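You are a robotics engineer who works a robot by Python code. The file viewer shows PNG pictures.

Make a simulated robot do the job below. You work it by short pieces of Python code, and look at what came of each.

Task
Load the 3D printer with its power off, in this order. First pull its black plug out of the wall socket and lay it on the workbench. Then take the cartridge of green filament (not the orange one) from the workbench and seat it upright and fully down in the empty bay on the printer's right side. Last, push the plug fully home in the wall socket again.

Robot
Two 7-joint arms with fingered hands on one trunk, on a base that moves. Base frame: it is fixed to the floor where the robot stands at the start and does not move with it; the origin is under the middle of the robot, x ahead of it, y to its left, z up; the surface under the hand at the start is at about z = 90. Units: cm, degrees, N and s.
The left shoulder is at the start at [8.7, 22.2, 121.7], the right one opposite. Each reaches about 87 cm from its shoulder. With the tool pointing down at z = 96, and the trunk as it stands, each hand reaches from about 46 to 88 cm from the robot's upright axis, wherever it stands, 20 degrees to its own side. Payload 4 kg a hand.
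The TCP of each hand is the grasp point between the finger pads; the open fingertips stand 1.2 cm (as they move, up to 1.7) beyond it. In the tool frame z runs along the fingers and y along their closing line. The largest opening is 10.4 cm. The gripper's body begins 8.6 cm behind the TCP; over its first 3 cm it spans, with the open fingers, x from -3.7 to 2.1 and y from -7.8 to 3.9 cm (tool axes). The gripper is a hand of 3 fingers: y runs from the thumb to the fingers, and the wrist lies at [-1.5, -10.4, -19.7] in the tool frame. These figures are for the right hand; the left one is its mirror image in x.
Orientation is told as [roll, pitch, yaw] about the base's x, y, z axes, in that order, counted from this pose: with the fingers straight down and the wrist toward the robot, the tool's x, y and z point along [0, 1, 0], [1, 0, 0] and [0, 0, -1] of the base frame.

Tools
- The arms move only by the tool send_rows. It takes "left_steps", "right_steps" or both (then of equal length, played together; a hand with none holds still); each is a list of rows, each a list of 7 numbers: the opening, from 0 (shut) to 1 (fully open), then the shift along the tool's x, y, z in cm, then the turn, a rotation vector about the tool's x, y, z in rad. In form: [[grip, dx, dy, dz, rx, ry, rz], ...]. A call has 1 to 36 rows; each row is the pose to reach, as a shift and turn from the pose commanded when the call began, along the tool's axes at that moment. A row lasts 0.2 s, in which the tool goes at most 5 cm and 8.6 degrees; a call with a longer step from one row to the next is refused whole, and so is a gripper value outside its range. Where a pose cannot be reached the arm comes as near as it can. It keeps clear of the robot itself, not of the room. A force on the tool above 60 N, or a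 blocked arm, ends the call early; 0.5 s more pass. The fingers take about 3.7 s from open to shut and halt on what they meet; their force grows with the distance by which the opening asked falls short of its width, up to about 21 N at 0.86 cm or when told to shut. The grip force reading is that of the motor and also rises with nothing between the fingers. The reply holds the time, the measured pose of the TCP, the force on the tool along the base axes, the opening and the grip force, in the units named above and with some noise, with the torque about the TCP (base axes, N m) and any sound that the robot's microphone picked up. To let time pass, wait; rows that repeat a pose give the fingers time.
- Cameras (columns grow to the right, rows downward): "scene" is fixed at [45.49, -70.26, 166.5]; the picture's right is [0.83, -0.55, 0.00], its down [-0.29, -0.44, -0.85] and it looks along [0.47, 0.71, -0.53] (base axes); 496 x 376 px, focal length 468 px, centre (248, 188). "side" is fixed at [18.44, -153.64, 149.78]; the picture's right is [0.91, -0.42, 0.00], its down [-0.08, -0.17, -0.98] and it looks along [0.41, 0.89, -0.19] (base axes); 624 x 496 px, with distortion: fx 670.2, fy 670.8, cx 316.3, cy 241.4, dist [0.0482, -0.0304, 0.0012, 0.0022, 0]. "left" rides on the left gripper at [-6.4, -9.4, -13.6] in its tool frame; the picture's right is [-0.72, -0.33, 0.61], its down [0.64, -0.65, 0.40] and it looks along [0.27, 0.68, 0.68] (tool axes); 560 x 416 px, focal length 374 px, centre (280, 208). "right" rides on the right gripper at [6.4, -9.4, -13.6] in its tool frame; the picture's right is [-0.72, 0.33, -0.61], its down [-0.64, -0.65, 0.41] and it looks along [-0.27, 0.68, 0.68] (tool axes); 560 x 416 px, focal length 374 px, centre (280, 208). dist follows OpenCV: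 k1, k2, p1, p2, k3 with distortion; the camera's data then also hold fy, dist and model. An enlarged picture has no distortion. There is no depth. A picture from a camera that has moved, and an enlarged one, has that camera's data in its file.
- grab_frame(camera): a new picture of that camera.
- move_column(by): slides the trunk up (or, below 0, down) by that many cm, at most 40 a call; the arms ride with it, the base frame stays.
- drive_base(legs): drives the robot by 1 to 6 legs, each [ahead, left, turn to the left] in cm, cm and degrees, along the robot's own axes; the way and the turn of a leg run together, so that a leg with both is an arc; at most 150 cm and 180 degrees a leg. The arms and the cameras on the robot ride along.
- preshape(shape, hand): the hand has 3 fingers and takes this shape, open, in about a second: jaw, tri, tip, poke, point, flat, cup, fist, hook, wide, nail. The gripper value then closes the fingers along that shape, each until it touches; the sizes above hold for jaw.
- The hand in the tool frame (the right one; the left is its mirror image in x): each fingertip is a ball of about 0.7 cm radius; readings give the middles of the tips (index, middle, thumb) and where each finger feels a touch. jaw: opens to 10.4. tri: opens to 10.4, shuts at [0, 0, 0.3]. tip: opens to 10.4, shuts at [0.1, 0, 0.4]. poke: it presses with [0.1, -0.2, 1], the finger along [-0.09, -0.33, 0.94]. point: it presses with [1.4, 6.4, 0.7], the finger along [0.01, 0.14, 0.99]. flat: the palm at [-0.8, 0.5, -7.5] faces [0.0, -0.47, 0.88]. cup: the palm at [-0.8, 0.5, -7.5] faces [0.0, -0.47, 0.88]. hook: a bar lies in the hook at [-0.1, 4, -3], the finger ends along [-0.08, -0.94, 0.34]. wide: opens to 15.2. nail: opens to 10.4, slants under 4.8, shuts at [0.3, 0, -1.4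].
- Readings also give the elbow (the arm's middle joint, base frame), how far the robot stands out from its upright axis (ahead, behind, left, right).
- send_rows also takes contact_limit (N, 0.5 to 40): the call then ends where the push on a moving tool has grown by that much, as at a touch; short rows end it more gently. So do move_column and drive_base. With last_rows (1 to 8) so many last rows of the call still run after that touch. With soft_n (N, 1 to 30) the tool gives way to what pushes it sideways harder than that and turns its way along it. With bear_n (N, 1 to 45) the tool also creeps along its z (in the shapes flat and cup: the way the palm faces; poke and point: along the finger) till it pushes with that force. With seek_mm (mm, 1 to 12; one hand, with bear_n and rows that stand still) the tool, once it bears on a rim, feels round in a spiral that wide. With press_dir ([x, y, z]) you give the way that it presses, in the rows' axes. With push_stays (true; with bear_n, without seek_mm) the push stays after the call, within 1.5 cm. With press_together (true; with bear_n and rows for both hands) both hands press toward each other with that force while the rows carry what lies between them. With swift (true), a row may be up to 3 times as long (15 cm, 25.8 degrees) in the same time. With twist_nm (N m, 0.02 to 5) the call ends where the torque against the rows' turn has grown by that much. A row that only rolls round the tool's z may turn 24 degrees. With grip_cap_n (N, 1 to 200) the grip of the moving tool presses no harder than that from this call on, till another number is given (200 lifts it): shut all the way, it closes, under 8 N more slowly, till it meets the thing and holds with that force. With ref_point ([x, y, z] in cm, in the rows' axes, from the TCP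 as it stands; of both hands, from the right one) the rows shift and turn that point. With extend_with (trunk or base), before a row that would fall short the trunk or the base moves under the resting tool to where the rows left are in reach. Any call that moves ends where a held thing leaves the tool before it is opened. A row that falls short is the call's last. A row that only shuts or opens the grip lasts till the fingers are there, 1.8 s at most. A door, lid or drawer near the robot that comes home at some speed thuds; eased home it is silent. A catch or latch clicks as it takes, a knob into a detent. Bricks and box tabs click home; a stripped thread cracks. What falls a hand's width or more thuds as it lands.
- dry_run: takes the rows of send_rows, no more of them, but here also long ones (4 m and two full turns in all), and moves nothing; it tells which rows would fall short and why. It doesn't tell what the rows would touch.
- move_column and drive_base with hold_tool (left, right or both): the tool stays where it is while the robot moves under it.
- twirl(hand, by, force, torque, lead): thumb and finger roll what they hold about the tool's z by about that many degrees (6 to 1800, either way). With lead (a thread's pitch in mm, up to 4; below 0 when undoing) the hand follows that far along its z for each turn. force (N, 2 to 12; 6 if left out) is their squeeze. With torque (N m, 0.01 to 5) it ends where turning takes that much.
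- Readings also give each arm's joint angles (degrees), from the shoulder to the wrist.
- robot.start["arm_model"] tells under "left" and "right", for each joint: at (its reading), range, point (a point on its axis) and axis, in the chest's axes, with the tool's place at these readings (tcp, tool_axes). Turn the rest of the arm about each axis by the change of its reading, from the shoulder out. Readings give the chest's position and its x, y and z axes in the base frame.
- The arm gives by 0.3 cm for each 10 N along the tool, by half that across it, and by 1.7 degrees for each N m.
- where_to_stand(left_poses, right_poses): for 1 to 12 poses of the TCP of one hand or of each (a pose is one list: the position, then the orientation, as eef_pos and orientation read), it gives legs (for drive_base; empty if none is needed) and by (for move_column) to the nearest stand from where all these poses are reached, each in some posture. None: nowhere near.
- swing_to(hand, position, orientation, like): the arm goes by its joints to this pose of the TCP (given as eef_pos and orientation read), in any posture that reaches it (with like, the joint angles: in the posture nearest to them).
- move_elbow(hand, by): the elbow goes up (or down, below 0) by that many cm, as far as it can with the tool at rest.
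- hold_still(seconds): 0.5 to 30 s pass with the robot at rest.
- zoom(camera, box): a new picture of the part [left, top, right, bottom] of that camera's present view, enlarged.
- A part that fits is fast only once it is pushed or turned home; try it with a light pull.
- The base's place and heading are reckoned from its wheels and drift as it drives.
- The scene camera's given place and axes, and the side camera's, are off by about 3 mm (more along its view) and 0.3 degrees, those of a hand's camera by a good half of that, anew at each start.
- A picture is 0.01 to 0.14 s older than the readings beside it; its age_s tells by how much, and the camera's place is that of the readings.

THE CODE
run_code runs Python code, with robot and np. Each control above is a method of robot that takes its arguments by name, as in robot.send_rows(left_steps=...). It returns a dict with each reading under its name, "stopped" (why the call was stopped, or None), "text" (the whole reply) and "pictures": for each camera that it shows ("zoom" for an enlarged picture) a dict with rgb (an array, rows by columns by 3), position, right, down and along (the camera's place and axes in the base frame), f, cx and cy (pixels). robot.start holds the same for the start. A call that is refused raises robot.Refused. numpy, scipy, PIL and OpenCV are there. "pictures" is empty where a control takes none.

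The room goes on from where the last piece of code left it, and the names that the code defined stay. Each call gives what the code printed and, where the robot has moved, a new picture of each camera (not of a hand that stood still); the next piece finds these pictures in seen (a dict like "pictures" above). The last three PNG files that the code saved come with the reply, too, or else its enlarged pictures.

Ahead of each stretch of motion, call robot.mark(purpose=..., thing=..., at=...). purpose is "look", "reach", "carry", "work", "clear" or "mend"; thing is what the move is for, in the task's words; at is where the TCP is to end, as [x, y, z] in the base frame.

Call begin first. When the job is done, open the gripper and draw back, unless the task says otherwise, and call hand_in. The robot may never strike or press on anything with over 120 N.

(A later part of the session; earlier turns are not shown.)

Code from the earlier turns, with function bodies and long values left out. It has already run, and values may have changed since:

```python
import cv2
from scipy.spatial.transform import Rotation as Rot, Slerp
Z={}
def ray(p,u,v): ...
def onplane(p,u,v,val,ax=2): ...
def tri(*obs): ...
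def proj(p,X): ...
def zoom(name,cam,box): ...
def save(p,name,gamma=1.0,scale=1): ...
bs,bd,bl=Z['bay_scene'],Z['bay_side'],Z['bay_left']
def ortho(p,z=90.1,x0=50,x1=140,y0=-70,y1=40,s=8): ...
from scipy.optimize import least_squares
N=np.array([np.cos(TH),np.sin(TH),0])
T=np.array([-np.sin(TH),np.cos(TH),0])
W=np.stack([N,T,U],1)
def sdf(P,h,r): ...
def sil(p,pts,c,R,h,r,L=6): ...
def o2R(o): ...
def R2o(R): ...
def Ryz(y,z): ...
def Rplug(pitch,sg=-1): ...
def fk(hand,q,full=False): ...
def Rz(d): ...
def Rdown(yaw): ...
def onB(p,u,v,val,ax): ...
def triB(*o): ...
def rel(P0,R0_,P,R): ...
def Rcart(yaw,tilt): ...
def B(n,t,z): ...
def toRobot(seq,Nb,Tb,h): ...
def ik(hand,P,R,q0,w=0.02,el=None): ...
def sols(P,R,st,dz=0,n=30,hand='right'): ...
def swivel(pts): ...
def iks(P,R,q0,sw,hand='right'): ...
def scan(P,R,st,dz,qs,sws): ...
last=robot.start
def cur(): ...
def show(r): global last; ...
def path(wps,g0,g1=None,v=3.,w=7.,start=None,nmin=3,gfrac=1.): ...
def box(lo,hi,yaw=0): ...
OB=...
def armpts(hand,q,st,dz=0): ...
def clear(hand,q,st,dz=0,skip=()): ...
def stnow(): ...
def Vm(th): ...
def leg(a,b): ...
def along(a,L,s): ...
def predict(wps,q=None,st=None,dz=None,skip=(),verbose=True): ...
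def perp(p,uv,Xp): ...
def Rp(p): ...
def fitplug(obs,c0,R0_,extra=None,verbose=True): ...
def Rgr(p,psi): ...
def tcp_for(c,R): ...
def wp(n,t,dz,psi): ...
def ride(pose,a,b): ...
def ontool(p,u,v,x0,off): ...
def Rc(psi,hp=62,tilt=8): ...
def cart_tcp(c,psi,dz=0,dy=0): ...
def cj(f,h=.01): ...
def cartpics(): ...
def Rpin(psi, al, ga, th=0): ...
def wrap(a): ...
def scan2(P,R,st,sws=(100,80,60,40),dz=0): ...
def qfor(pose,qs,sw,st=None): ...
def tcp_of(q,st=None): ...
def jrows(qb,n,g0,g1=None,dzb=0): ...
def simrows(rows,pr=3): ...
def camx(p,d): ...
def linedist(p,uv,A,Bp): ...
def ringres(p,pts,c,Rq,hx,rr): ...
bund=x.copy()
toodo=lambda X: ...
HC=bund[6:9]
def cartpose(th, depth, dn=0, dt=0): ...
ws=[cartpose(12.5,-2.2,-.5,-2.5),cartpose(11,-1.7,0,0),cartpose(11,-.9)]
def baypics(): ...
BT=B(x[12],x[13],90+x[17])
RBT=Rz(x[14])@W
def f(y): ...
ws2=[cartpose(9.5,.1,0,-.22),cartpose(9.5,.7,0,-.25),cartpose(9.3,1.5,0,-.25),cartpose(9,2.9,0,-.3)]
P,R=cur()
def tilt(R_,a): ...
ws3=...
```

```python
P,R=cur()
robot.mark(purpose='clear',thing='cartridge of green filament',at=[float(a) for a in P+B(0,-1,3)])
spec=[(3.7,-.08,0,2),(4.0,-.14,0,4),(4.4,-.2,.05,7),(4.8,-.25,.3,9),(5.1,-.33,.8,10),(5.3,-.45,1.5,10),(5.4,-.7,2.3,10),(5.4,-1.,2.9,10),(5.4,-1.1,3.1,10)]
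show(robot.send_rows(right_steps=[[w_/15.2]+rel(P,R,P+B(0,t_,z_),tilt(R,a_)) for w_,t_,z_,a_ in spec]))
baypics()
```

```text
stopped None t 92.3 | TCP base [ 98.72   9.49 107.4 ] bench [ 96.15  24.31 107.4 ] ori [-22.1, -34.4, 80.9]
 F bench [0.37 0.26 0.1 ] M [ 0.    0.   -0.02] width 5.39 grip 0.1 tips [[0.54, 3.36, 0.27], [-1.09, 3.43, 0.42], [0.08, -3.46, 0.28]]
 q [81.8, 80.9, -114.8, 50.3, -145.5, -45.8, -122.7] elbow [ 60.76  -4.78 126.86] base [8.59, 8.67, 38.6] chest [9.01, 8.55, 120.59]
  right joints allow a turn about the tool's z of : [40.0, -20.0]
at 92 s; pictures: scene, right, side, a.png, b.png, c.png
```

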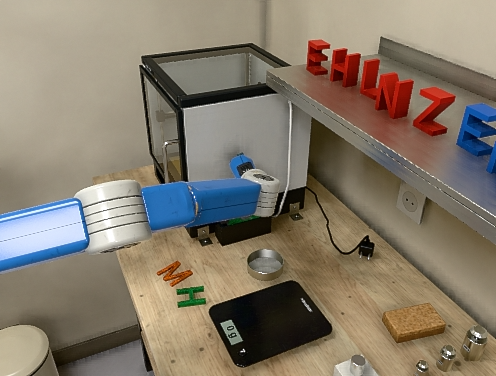

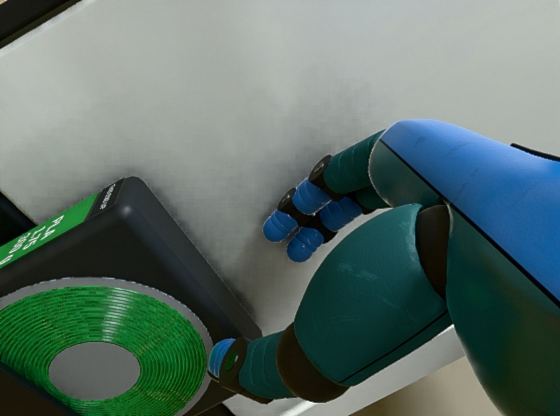

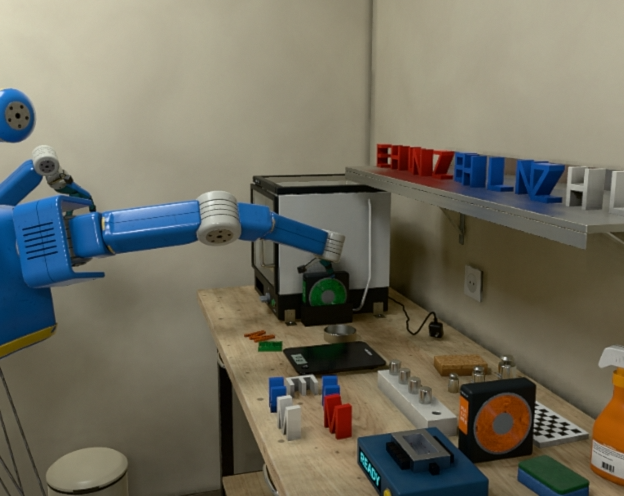

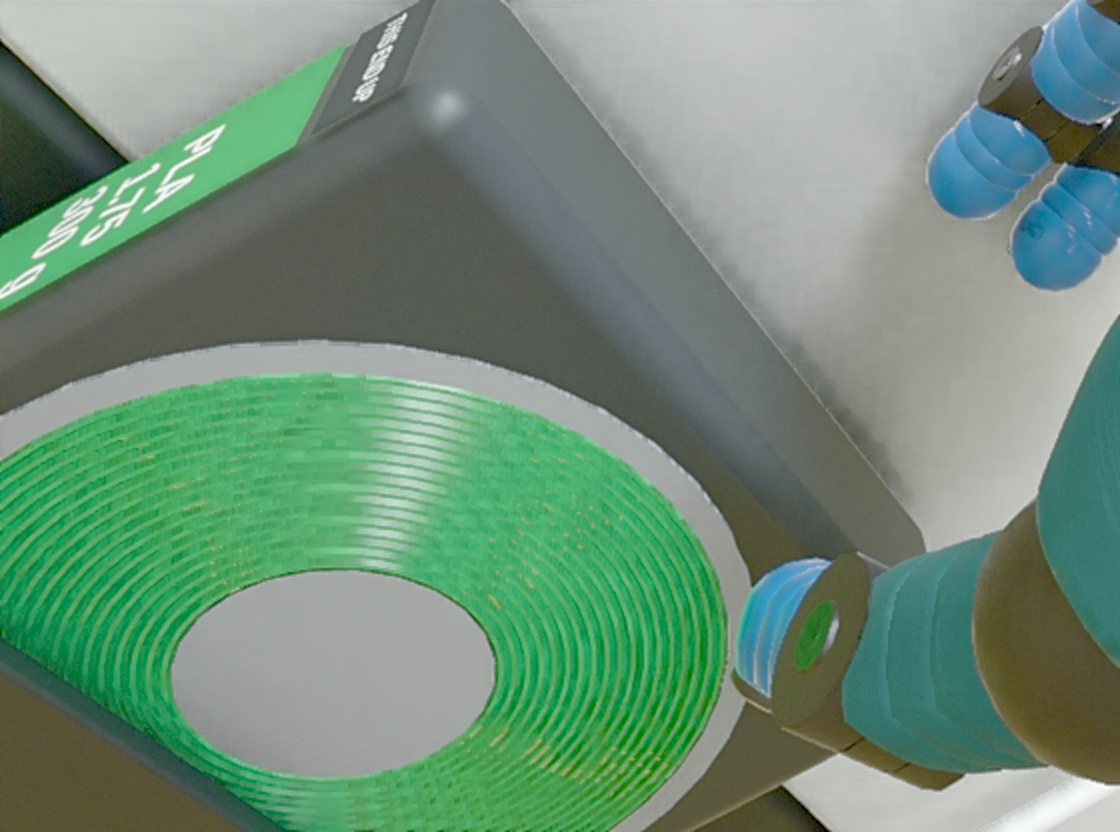

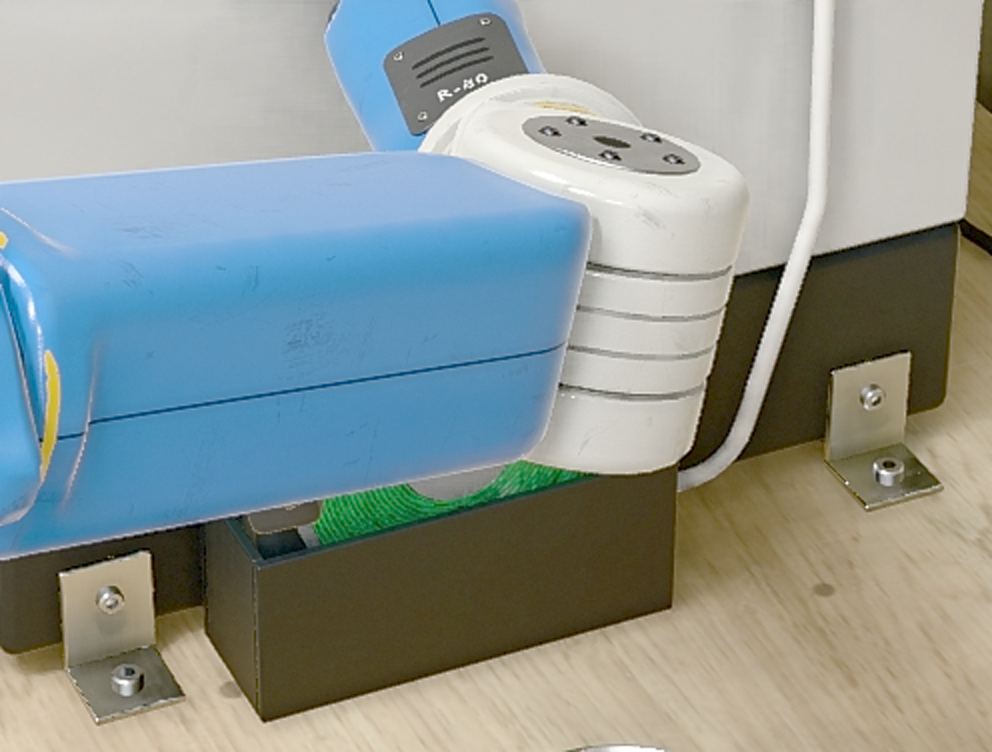

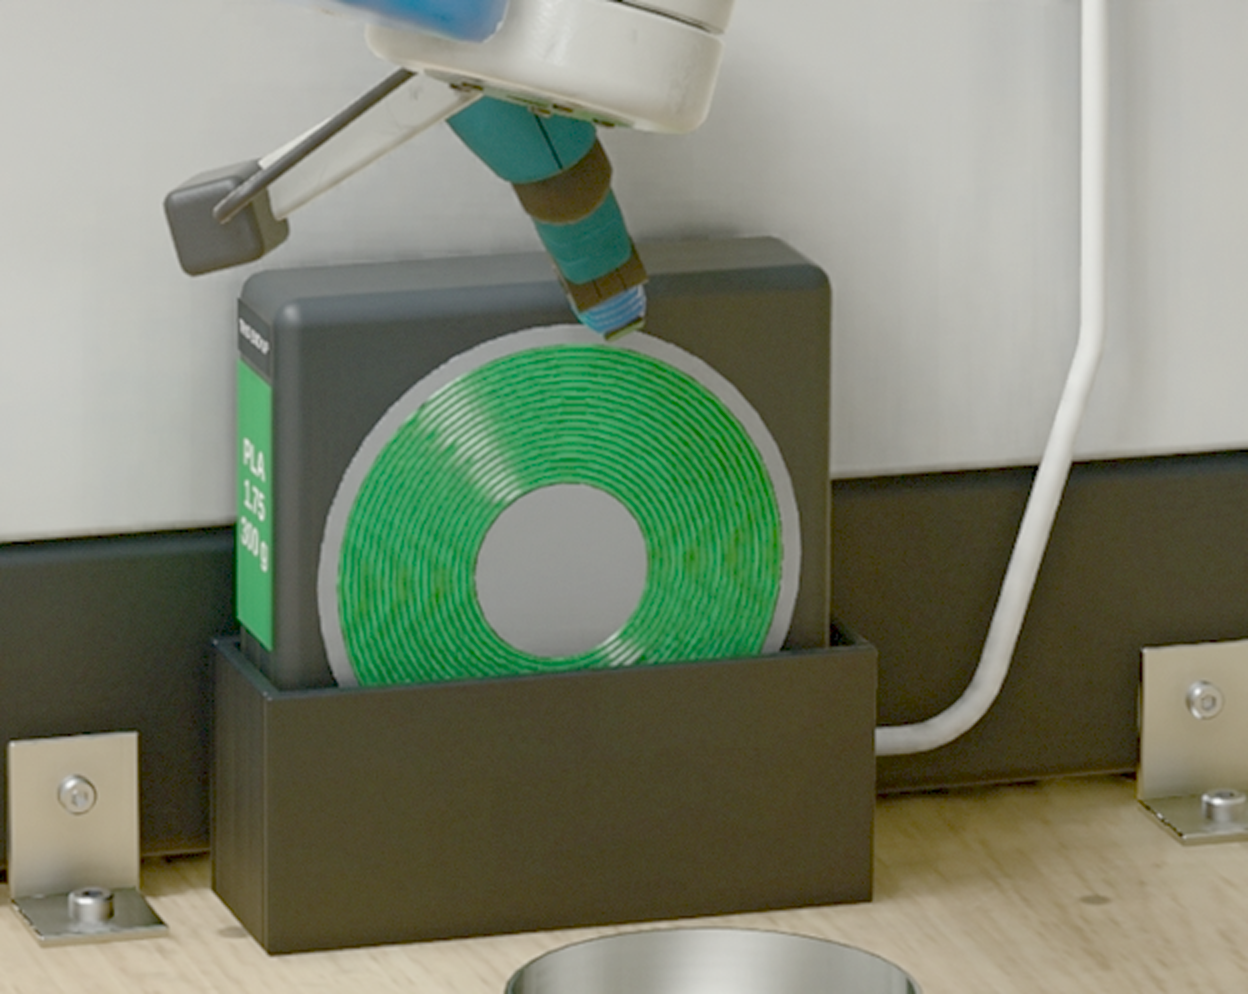

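```python
x=bund;lf=camx(bl,x[30:36])
def onvert(p,uv,X):
    o,d=ray(p,uv[0]/2,uv[1]/2);t=((X-o)[:2]@d[:2])/(d[:2]@d[:2]);Y=o+t*d;return Y[2],np.linalg.norm((Y-X)[:2])
print('floor corner z',onvert(lf,(394,352),BT+RBT@[6.72,2.08,0]),'ring z if central',onvert(lf,(543,443),BT))
sdn=camx(Z['b_sd'],x[18:24]);R1=RBT@Rz(90);c1=BT+[0,0,2]
def f(y):
    c=c1+y[:3];Rq=Rot.from_rotvec(np.radians(y[3:6])).as_matrix()@R1
    return np.r_[sil(sdn,np.array([(243,285),(262,271),(450,257),(770,237),(785,243),(822,267),(831,290),(831,450),(828,630),(242,640)])/2,c,Rq,HC,x[9],12),
      ringres(sdn,[(318,590),(350,460),(440,365),(560,324),(690,350),(770,440),(801,550),(785,640),(332,675)],c,Rq,HC[0]+x[11],x[10]),(y[:3]@T)*.3]
s=least_squares(f,np.zeros(6),jac=cj(f));print(s.x,'bottom z',c1[2]+s.x[2]-HC[2],np.abs(s.fun).max())
im=Z['bay_left']['rgb'].astype(float);im=cv2.GaussianBlur(im,(0,0),1.5);save(np.clip(im*7,0,255).astype(np.uint8)[30:370,110:400],'a.png',1,3)
```

```text
floor corner z (np.float64(91.2205098381761), np.float64(0.013490351057172736)) ring z if central (np.float64(91.15110899447095), np.float64(0.005936841197263421))
[-0.12  0.09  0.01 -3.38  0.91  0.82] bottom z 91.2033998216658 0.0942149769656958
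at 92 s; pictures: a.png
```

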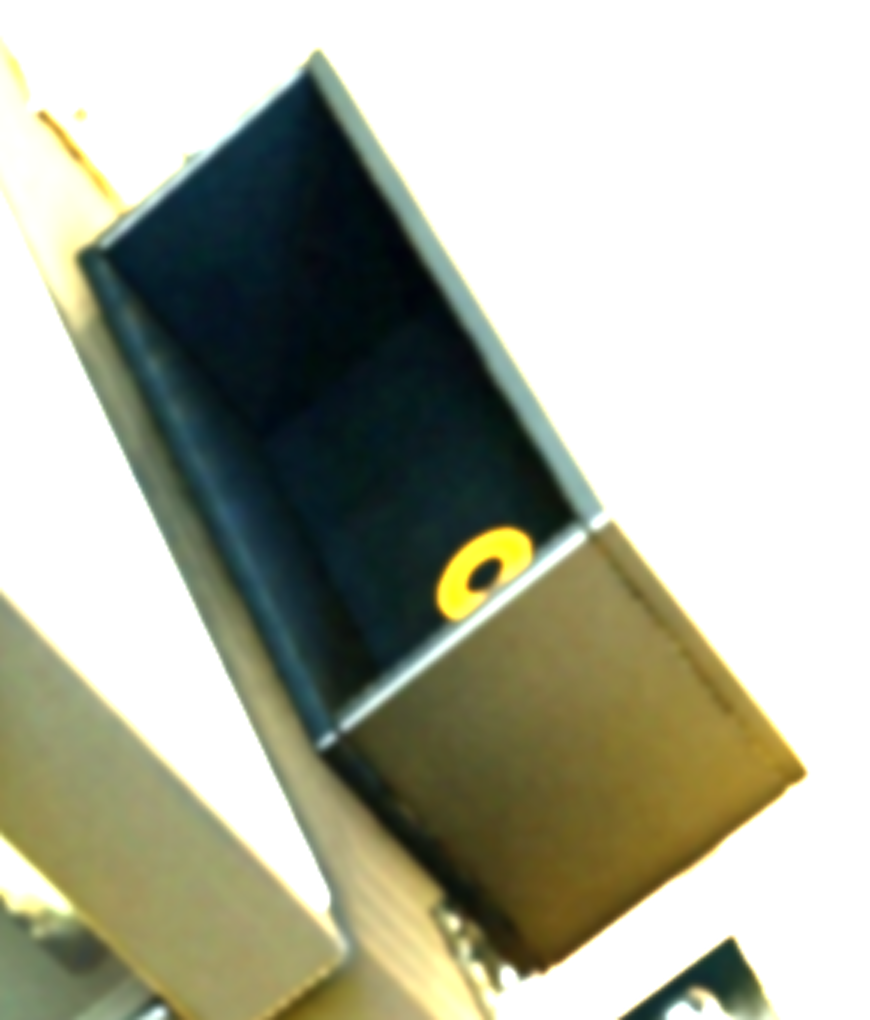

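```python
P,R=cur();tip=P+R@np.array(last['right_fingertips'][0]);d=B(96.2,26.1,105.4)-tip;print(tip@W,d@W)
sd_before=Z['b_sd']
robot.mark(purpose='work',thing='cartridge of green filament',at=[float(a) for a in P+d])
g=5.4/15.2
ds=[d*[.3,.3,.1],d*[.75,.75,.3],d*[1,1,.55],d+[0,0,.8]]+[d+[0,0,z_] for z_ in np.arange(.5,-1.1,-.18)]
show(robot.send_rows(right_steps=[[g]+rel(P,R,P+e,R) for e in ds],contact_limit=12))
baypics()
```

```text
[ 95.77  27.34 108.92] [ 0.43 -1.24 -3.52]
stopped None t 95.9 | TCP base [ 99.02   7.93 103.69] bench [ 96.68  22.82 103.69] ori [-22.6, -35.4, 81.1]
 F bench [ 0.69 -2.52  8.7 ] M [0.3  0.02 0.  ] width 5.58 grip 0.1 tips [[0.68, 3.72, 0.35], [-1.09, 3.43, 0.42], [0.08, -3.46, 0.28]]
 q [73.8, 78.2, -111.5, 45.5, -140.5, -49.1, -127.7] elbow [ 60.99  -4.41 124.04] base [8.6, 8.67, 38.6] chest [8.67, 8.48, 120.42]
  right_touch : [[0.9, 3.64, 1.13], None, None]
  right joints allow a turn about the tool's z of : [40.0, -10.0]
at 96 s; pictures: scene, right, side, a.png, b.png, c.png
```

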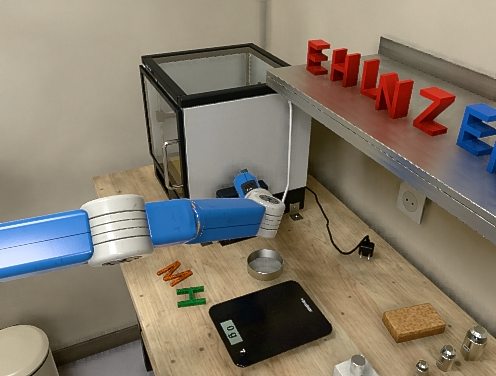

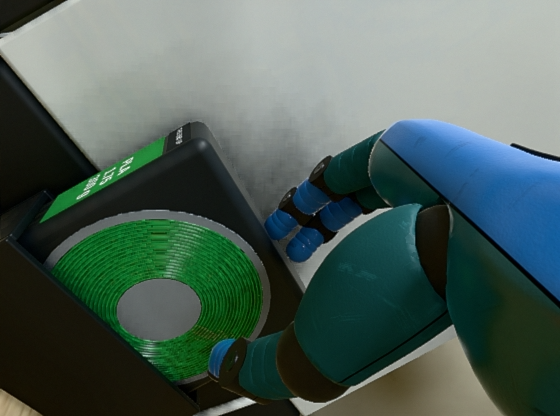

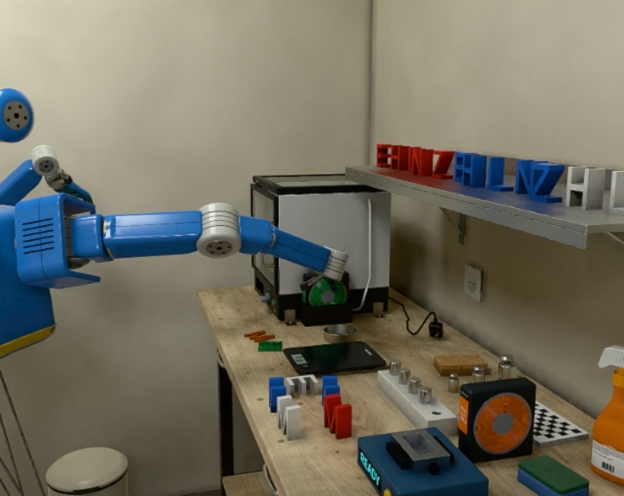

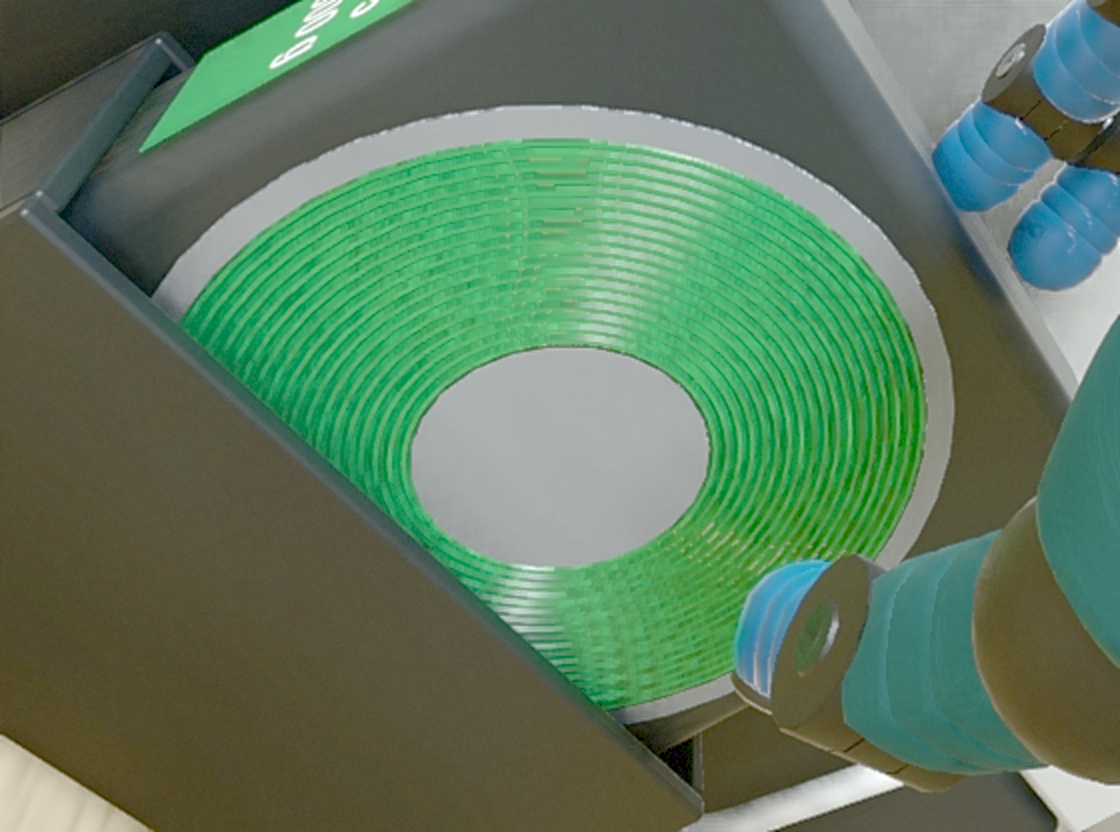

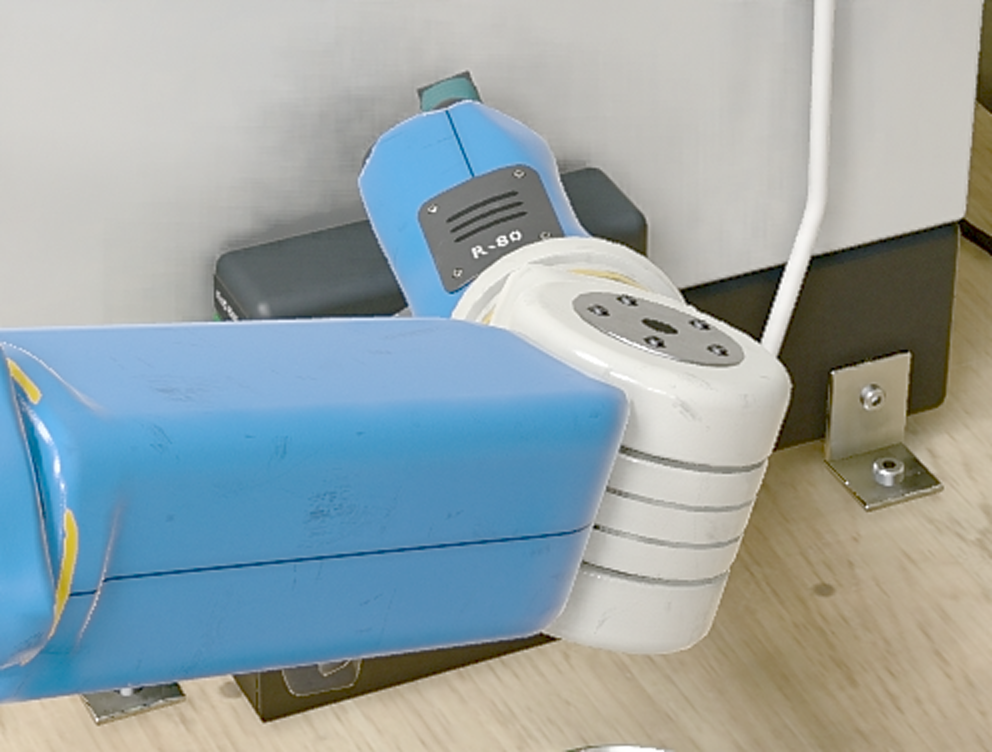

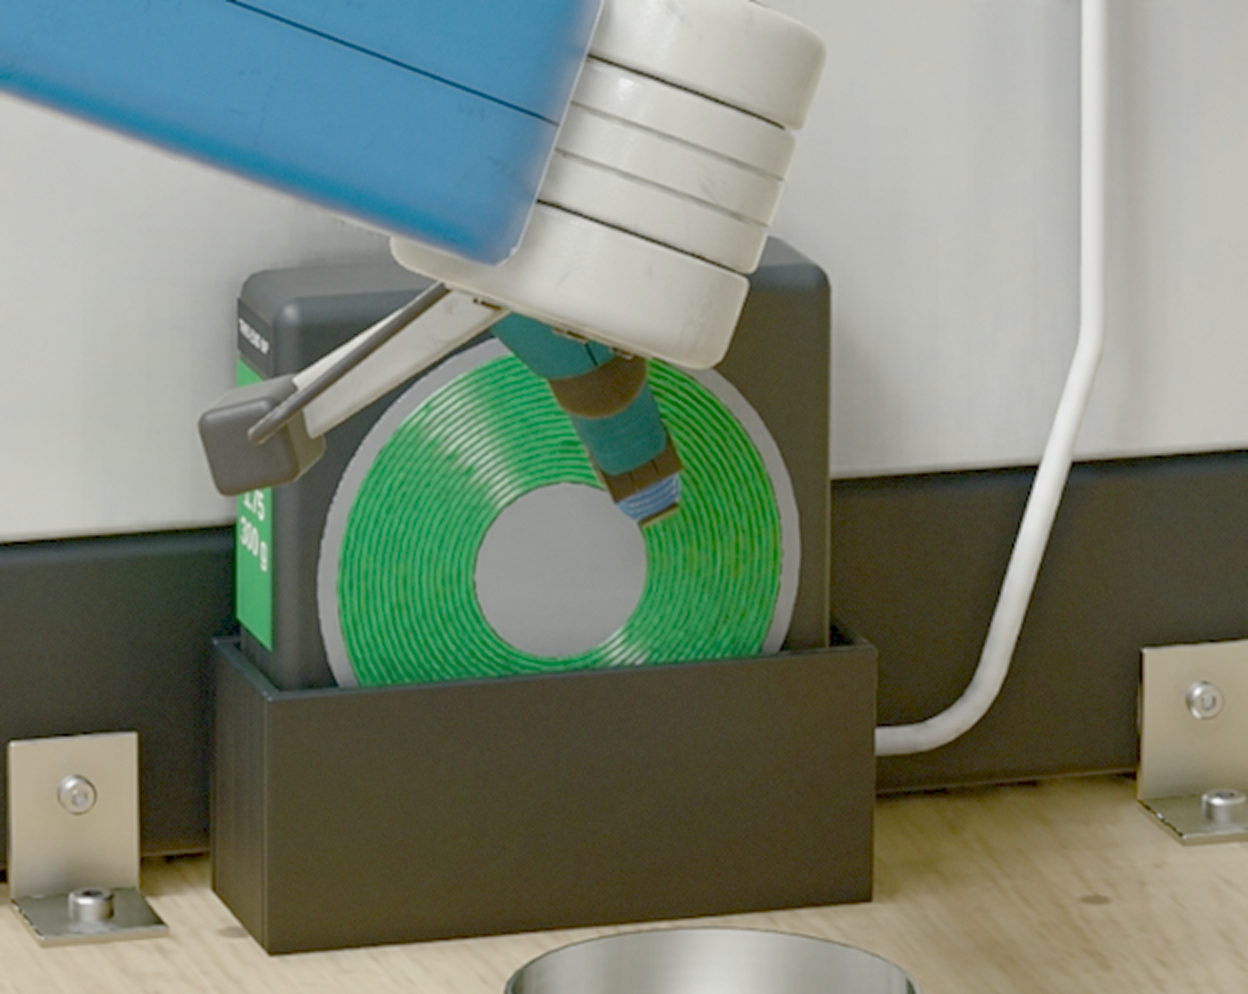

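```python
zoom('q_sc','scene',[325,212,397,267]);zoom('q_sd','side',[393,298,457,350])
save(Z['q_sc'],'b.png',.5,2);save(Z['q_sd'],'c.png',.5,2)
```

```text
at 96 s; pictures: b.png, c.png
```

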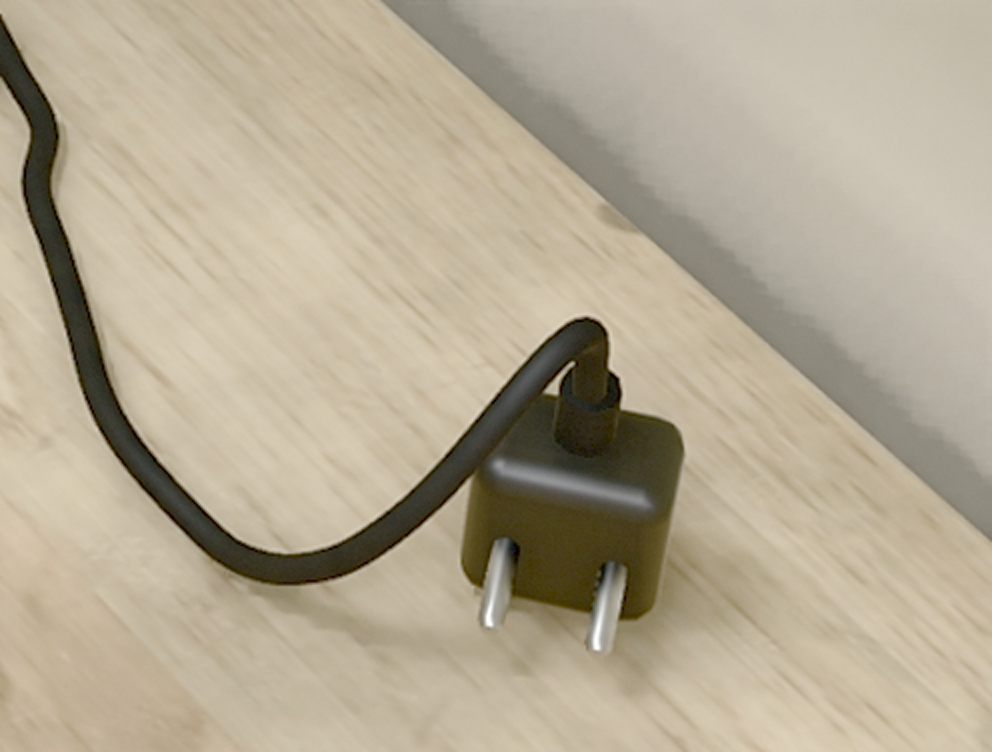

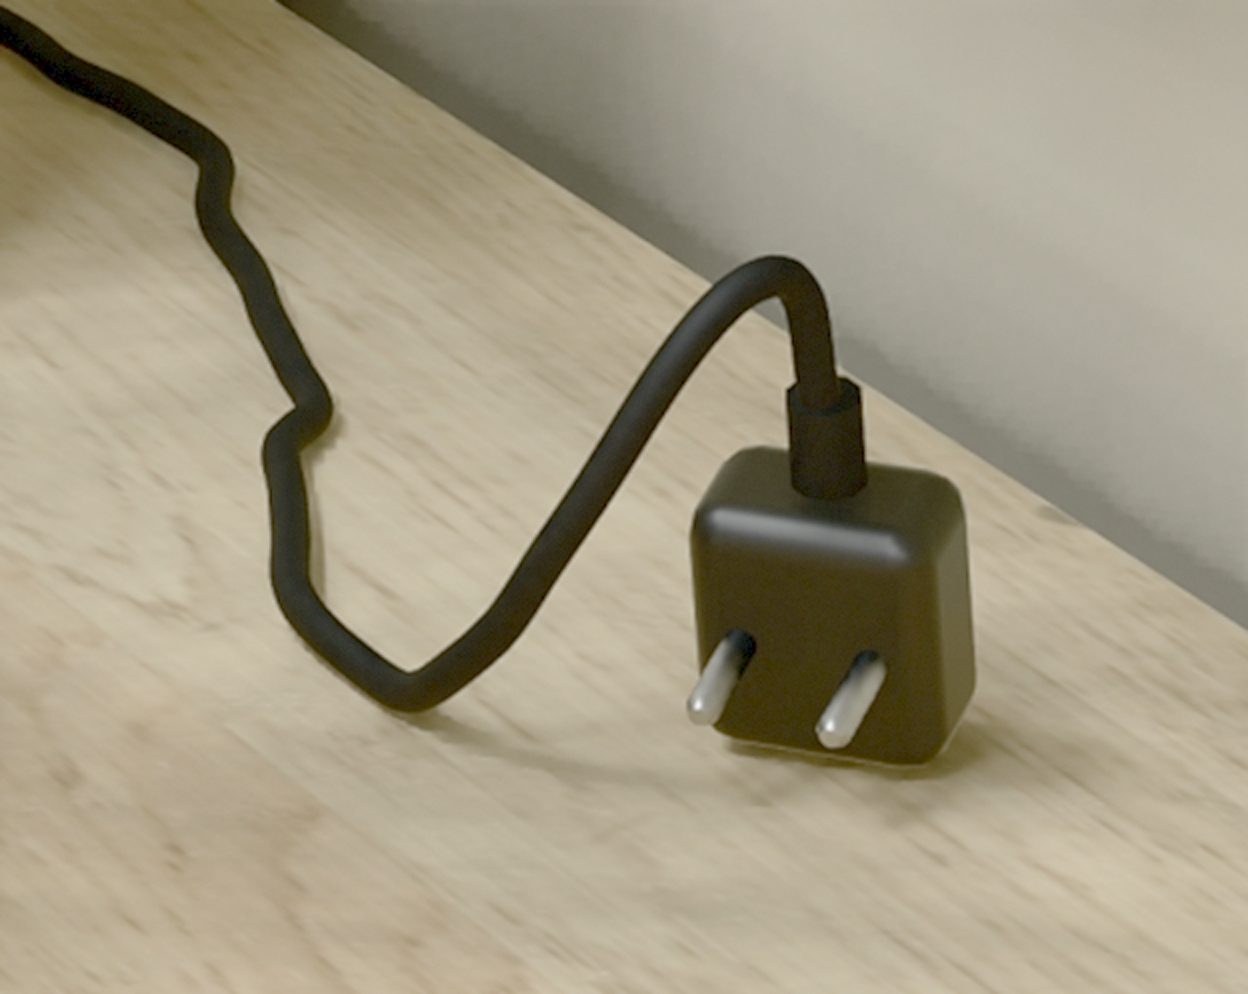

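```python
qs_,qd_=Z['q_sc'],Z['q_sd'];zo=np.array([0,0,.07])
def ex(c,R):
    o=[]
    for s_,a,b in [(1,(491,619),(702,709)),(-1,(598,644),(832,733))]:
        X=c+R@[2.95,.95*s_,0];o+=[perp(qs_,a,X+zo),perp(qd_,b,X-zo)]
    X=c+R@[-.15,0,-3.5];o+=[perp(qs_,(590,387),X+zo)*.5,perp(qd_,(824,393),X-zo)*.5]
    return np.concatenate(o)
cq,Rq=fitplug([(qs_,[(545,396),(630,410),(672,422),(685,445),(672,520),(655,603),(638,618),(550,605),(475,585),(462,558),(470,485)],zo),(qd_,[(745,449),(775,446),(880,463),(940,475),(962,500),(970,600),(976,690),(950,745),(925,766),(830,756),(730,739),(697,640),(690,535),(715,478)],-zo)],B(120,6,92),Rz(47)@Rp(165),extra=ex)
print('cord',triB((qs_,588/2,333/2),(qd_,778/2,275/2)),triB((qs_,470/2,450/2),(qd_,610/2,460/2)),triB((qs_,270/2,567/2),(qd_,410/2,692/2)))
for st in [(33,6,48),(34,6,62),(34,-4,62)]:
  for hp in (110,120,135,150):
    print(st,hp);scan(B(120.2,5.2,92.5),Rgr(hp,47),st,-3,[70,70,-100,60,-90,90,-110],[60])
```

```text
plug [120.09   7.21  92.11] yaw,roll,pitch [ 45.09  -0.61 163.83] res 0.09397844120022203 0.04142593461589256
cord (array([118.5 ,   5.94,  97.44]), [0.14, 0.14]) (array([116.59,   6.56,  94.88]), [0.38, 0.38]) (array([114.92,   9.37,  90.7 ]), [0.32, 0.32])
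(33, 6, 48) 110
   sw 60 [  74.12   57.4   -97.67   26.3  -103.46   83.65 -107.96] [ 87.26   3.62 117.64] 0.0
(33, 6, 48) 120
   sw 60 [  73.22   48.13 -101.2    10.94 -102.45   86.98 -119.27] [ 85.95   7.92 115.04] 1.88
(33, 6, 48) 135
   sw 60 [  72.35   45.75 -100.89   10.93 -109.     93.58 -125.77] [ 85.47   8.87 114.11] 5.26
(33, 6, 48) 150
   sw 60 [  70.83   43.36 -100.37   10.92 -116.43   99.39 -133.53] [ 84.93   9.65 112.85] 8.36
(34, 6, 62) 110
   sw 60 [  59.59   86.68  -86.3    52.25 -105.74   84.16  -98.56] [ 89.83   0.4  120.9 ] 0.0
(34, 6, 62) 120
   sw 60 [  61.22   75.92  -87.96   34.38 -107.2    89.88 -111.3 ] [ 89.97   5.66 117.93] 0.0
(34, 6, 62) 135
   sw 60 [  61.74   61.39  -93.38   10.87 -109.03   93.68 -128.42] [ 88.37  12.32 113.55] 2.16
(34, 6, 62) 150
   sw 60 [  60.23   58.61  -92.68   10.86 -116.72   99.37 -135.49] [ 87.83  13.17 112.17] 5.15
(34, -4, 62) 110
   sw 60 [  68.91   69.96  -93.94   34.06 -102.91   87.39 -100.96] [ 89.45  -0.13 118.62] 0.0
(34, -4, 62) 120
   sw 60 [  68.3    56.95  -97.79   10.92 -101.29   90.54 -116.48] [ 87.39   5.8  114.93] 1.38
(34, -4, 62) 135
   sw 60 [  67.47   54.71  -97.4    10.91 -107.27   97.16 -123.38] [ 86.9    6.61 114.01] 4.88
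(34, -4, 62) 150
   sw 60 [  65.96   52.36  -96.71   10.9  -114.28  103.05 -131.53] [ 86.34   7.28 112.77] 8.08
at 96 s; pictures: none, as the robot has not moved
```

```python
OB['cart']=box([89.8,24.2,90],[103,28.5,104.7]);OB['printer']=box([82,29,90],[117.5,67,129.5]);OB['tube']=box([108.8,26.9,93],[110.3,29,126]);OB['handle']=box([77.6,30,106],[82,33,119]);OB['bay']=box([89.2,23.6,90],[103.5,29,96.2]);OB['wall']=box([130.2,-200,0],[140,90,250])
P,R=cur();S2=(36,5.7,69)
w0=[(P+B(0,-.3,2),R),(P+B(-1,-5,3.5),R)]
q1=predict(w0,skip=('cart',))
tgt=(B(87,3,106),Rgr(112,55))
for sw in (70,60,50):
    qb,e=qfor(tgt,[70,80,-100,60,-100,80,-110],sw);print(sw,qb.round(),round(e,2))
    for u in np.linspace(0,1,7):
        qq=q1+(qb-q1)*u;print('   ',tcp_of(qq)[0]@W,clear('right',qq,stnow())[0])
for dz in (-6,-10):
    print('dz',dz);scan(B(120.4,5.9,92.5),Rgr(130,45),S2,dz,[70,70,-100,60,-90,90,-110],[60,45])
    scan(B(127.6,3.8,105.2),Rplug(-7),S2,dz,[70,80,-100,70,-150,85,30],[65,50,35])
    scan(B(123,3.8,105.2),Rplug(-7),S2,dz,[70,80,-100,70,-150,85,30],[65,50,35])
print(clear('left',last['left_joint angles'],S2,-10),clear('left',last['left_joint angles'],(7,5.7,69),-10))
```

```text
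[ 96.68  22.52 105.69] [  77.   80. -113.   47. -143.  -49. -125.] err 0.0 sw 48 (1.0, 'printer', 'finger')
[ 95.68  17.82 107.19] [  79.   88. -114.   53. -145.  -51. -125.] err 0.0 sw 49 (3.4, 'printer', 'finger')
70 [  85.   89.  -94.   78. -111.   96. -101.] 0.0
    [ 95.68  17.82 107.42] (4.8, 'cart', 'finger')
    [101.16  17.28 108.07] (5.8, 'cart', 'finger')
    [104.17  14.87 107.79] (7.8, 'tube', 'finger')
    [104.11  11.53 106.62] (10.2, 'dish', 'thumb')
    [100.88   8.14 105.24] (8.7, 'printer', 'cam')
    [ 94.87   5.23 104.68] (7.4, 'printer', 'cam')
    [ 87.   3. 106.] (6.8, 'printer', 'cam')
60 [ 102.   88. -118.   77. -104.   90.  -99.] 0.0
    [ 95.68  17.82 107.42] (4.8, 'cart', 'finger')
    [100.93  17.51 108.3 ] (5.9, 'cart', 'finger')
    [103.85  15.32 108.15] (7.4, 'tube', 'finger')
    [103.85  12.09 107.04] (10.6, 'shelf', 'wrist')
    [100.74   8.62 105.62] (8.6, 'printer', 'cam')
    [ 94.85   5.5  104.92] (7.3, 'printer', 'cam')
    [ 87.   3. 106.] (6.8, 'printer', 'cam')
50 [ 114.   84. -137.   77.  -96.   83.  -98.] 0.0
    [ 95.68  17.82 107.42] (4.8, 'cart', 'finger')
    [100.59  18.03 108.2 ] (5.5, 'cart', 'finger')
    [103.36  16.29 107.97] (6.6, 'tube', 'finger')
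    [103.4   13.26 106.85] (9.4, 'cart', 'finger')
    [100.47   9.65 105.5 ] (8.0, 'printer', 'cam')
    [ 94.77   6.08 104.88] (6.9, 'printer', 'cam')
    [ 87.   3. 106.] (6.8, 'printer', 'cam')
dz -6
   sw 60 [  55.73   79.73  -82.95   29.29 -109.9    98.63 -119.55] [ 91.98   9.49 114.78] 0.0
   sw 45 [  63.35   79.47 -104.3    29.24  -95.34   94.7  -118.67] [ 91.89  10.41 115.95] 0.0
   sw 65 [ 167.28  124.86 -199.18   78.73 -178.51   92.25   34.69] [ 88.82  -5.82 117.26] 0.0
   sw 50 [ 200.17  117.87 -242.65   77.   -165.76   90.91   43.6 ] [ 89.51  -3.25 120.73] 0.0
   sw 35 [ 260.81  119.07 -313.07   77.55 -152.34   88.11   51.  ] [ 89.71  -0.42 123.12] 0.0
   sw 65 [ 147.38  124.69 -181.19   92.59 -179.19  100.17   35.91] [ 87.94  -8.12 118.27] 0.0
   sw 50 [ 168.3   114.24 -212.18   91.2  -166.59   98.75   46.74] [ 88.95  -4.91 122.55] 0.0
   sw 35 [ 291.79  116.49 -343.33   92.06 -151.39   95.67   54.7 ] [ 89.16  -1.84 125.09] 0.0
dz -10
   sw 60 [  61.56   83.51  -87.42   32.74 -109.31  101.26 -120.61] [ 92.04   8.72 113.36] 0.0
   sw 45 [  71.02   82.78 -110.55   32.6   -94.84   96.85 -119.68] [ 91.85   9.79 114.75] 0.0
   sw 65 [ 152.98  121.32 -182.92   83.39 -176.34   92.53   31.82] [ 88.56  -6.67 115.78] 0.0
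   sw 50 [ 200.33  112.76 -240.81   80.69 -163.79   90.78   41.03] [ 89.02  -4.03 119.5 ] 0.0
   sw 35 [ 300.63  117.63 -350.16   83.2  -150.22   87.81   48.11] [ 89.03  -1.35 121.85] 0.0
   sw 65 [ 129.19  122.68 -160.5    97.22 -176.69  100.14   32.88] [ 87.51  -8.93 116.69] 0.0
   sw 50 [  76.24  114.16 -116.95  100.02 -164.05   98.72   43.29] [ 88.3   -6.06 120.97] 0.0
   sw 35 [ -23.88  118.76  -24.98   97.84 -149.94   94.68   51.98] [ 88.13  -2.51 123.95] 0.0
[(9.1, 'lwall', 'finger'), (28.2, 'bench', 'finger'), (40.0, 'printer', 'cam')] [(9.1, 'lwall', 'finger'), (54.8, 'bench', 'finger'), (67.9, 'handle', 'cam')]
at 96 s; pictures: none, as the robot has not moved
```

```python
a=robot.grab_frame(camera='scene')['pictures']['scene'];save(a,'/tmp/a.png',.8,2)
save(zoom('ps','scene',[325,165,445,270]),'/tmp/b.png',.6,2)
save(zoom('pd','side',[385,250,510,355]),'/tmp/c.png',.6,2)
print(robot.start['arm_model']['right'])
print(last['text'])
```

```text
{'at': [70.89, 71.3, -46.8, 111.82, -110.78, 84.06, -125.23], 'range': [[-66.0, 170.0], [-23.0, 147.0], [-147.0, 147.0], [2.0, 144.0], [-164.0, 164.0], [-115.0, 115.0], [-172.0, 172.0]], 'point': [[6.67, -15.49, 0.11], [8.62, -22.07, 1.44], [13.94, -30.05, 2.0], [28.69, -47.03, 4.21], [36.42, -40.42, 7.44], [47.72, -22.74, 13.21], [51.05, -22.74, 8.83]], 'axis': [[-0.0008, -0.9553, 0.2956], [-0.3249, -0.2793, -0.9035], [0.5538, -0.8307, 0.0576], [-0.2879, -0.126, 0.9493], [0.5195, 0.8123, 0.2653], [-0.6501, 0.5772, -0.4942], [0.6054, 0.0003, -0.7959]], 'slides': [False, False, False, False, False, False, False], 'tcp': [58.25, -21.23, -6.47], 'tool_axes': [[0.0001, 1.0, 0.0004], [1.0, -0.0001, 0.0045], [0.0045, 0.0004, -1.0]]}
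time_s: 95.9
left_eef_pos: [39.55, 61.1, 115.93]
left_orientation: [-0.1, 0.1, 38.8]
left_ft_force: [0.0, 0.6, -0.1]
left_wrist_torque: [-0.02, 0.02, 0.0]
left_width: 10.36
left_gripper_force: 0.1
left_shape: jaw
left_fingertips: [[-0.61, 5.77, 0.29], [1.14, 5.93, 0.39], [0.05, -5.95, 0.22]]
left_joint angles: [55.8, 52.4, -16.5, 112.8, 55.2, -108.1, 44.1]
left_elbow: [6.94, 62.04, 114.67]
right_eef_pos: [99.02, 7.93, 103.69]
right_orientation: [-22.6, -35.4, 81.1]
right_ft_force: [0.3, -2.6, 8.7]
right_wrist_torque: [0.3, -0.03, 0.0]
right_width: 5.58
right_gripper_force: 0.1
right_shape: wide
right_fingertips: [[0.68, 3.72, 0.35], [-1.09, 3.43, 0.42], [0.08, -3.46, 0.28]]
right_touch: [[0.9, 3.64, 1.13], -, -]
right_joint angles: [73.8, 78.2, -111.5, 45.5, -140.5, -49.1, -127.7]
right_elbow: [59.62, -13.58, 124.04]
right joints allow a turn about the tool's z of: [40.0, -10.0]
trunk travel left (down, up): [-62.1, 31.9]
robot x, y, heading: [8.6, 8.67, 38.6]
stands out: [74.3, 34.0, 51.0, 70.9]
chest position: [8.67, 8.48, 120.42]
chest axes: [[0.7792, 0.6267, -0.0007], [-0.6267, 0.7792, 0.0001], [0.0006, 0.0003, 1.0]]
at 96 s; pictures: a.png, b.png, c.png
```

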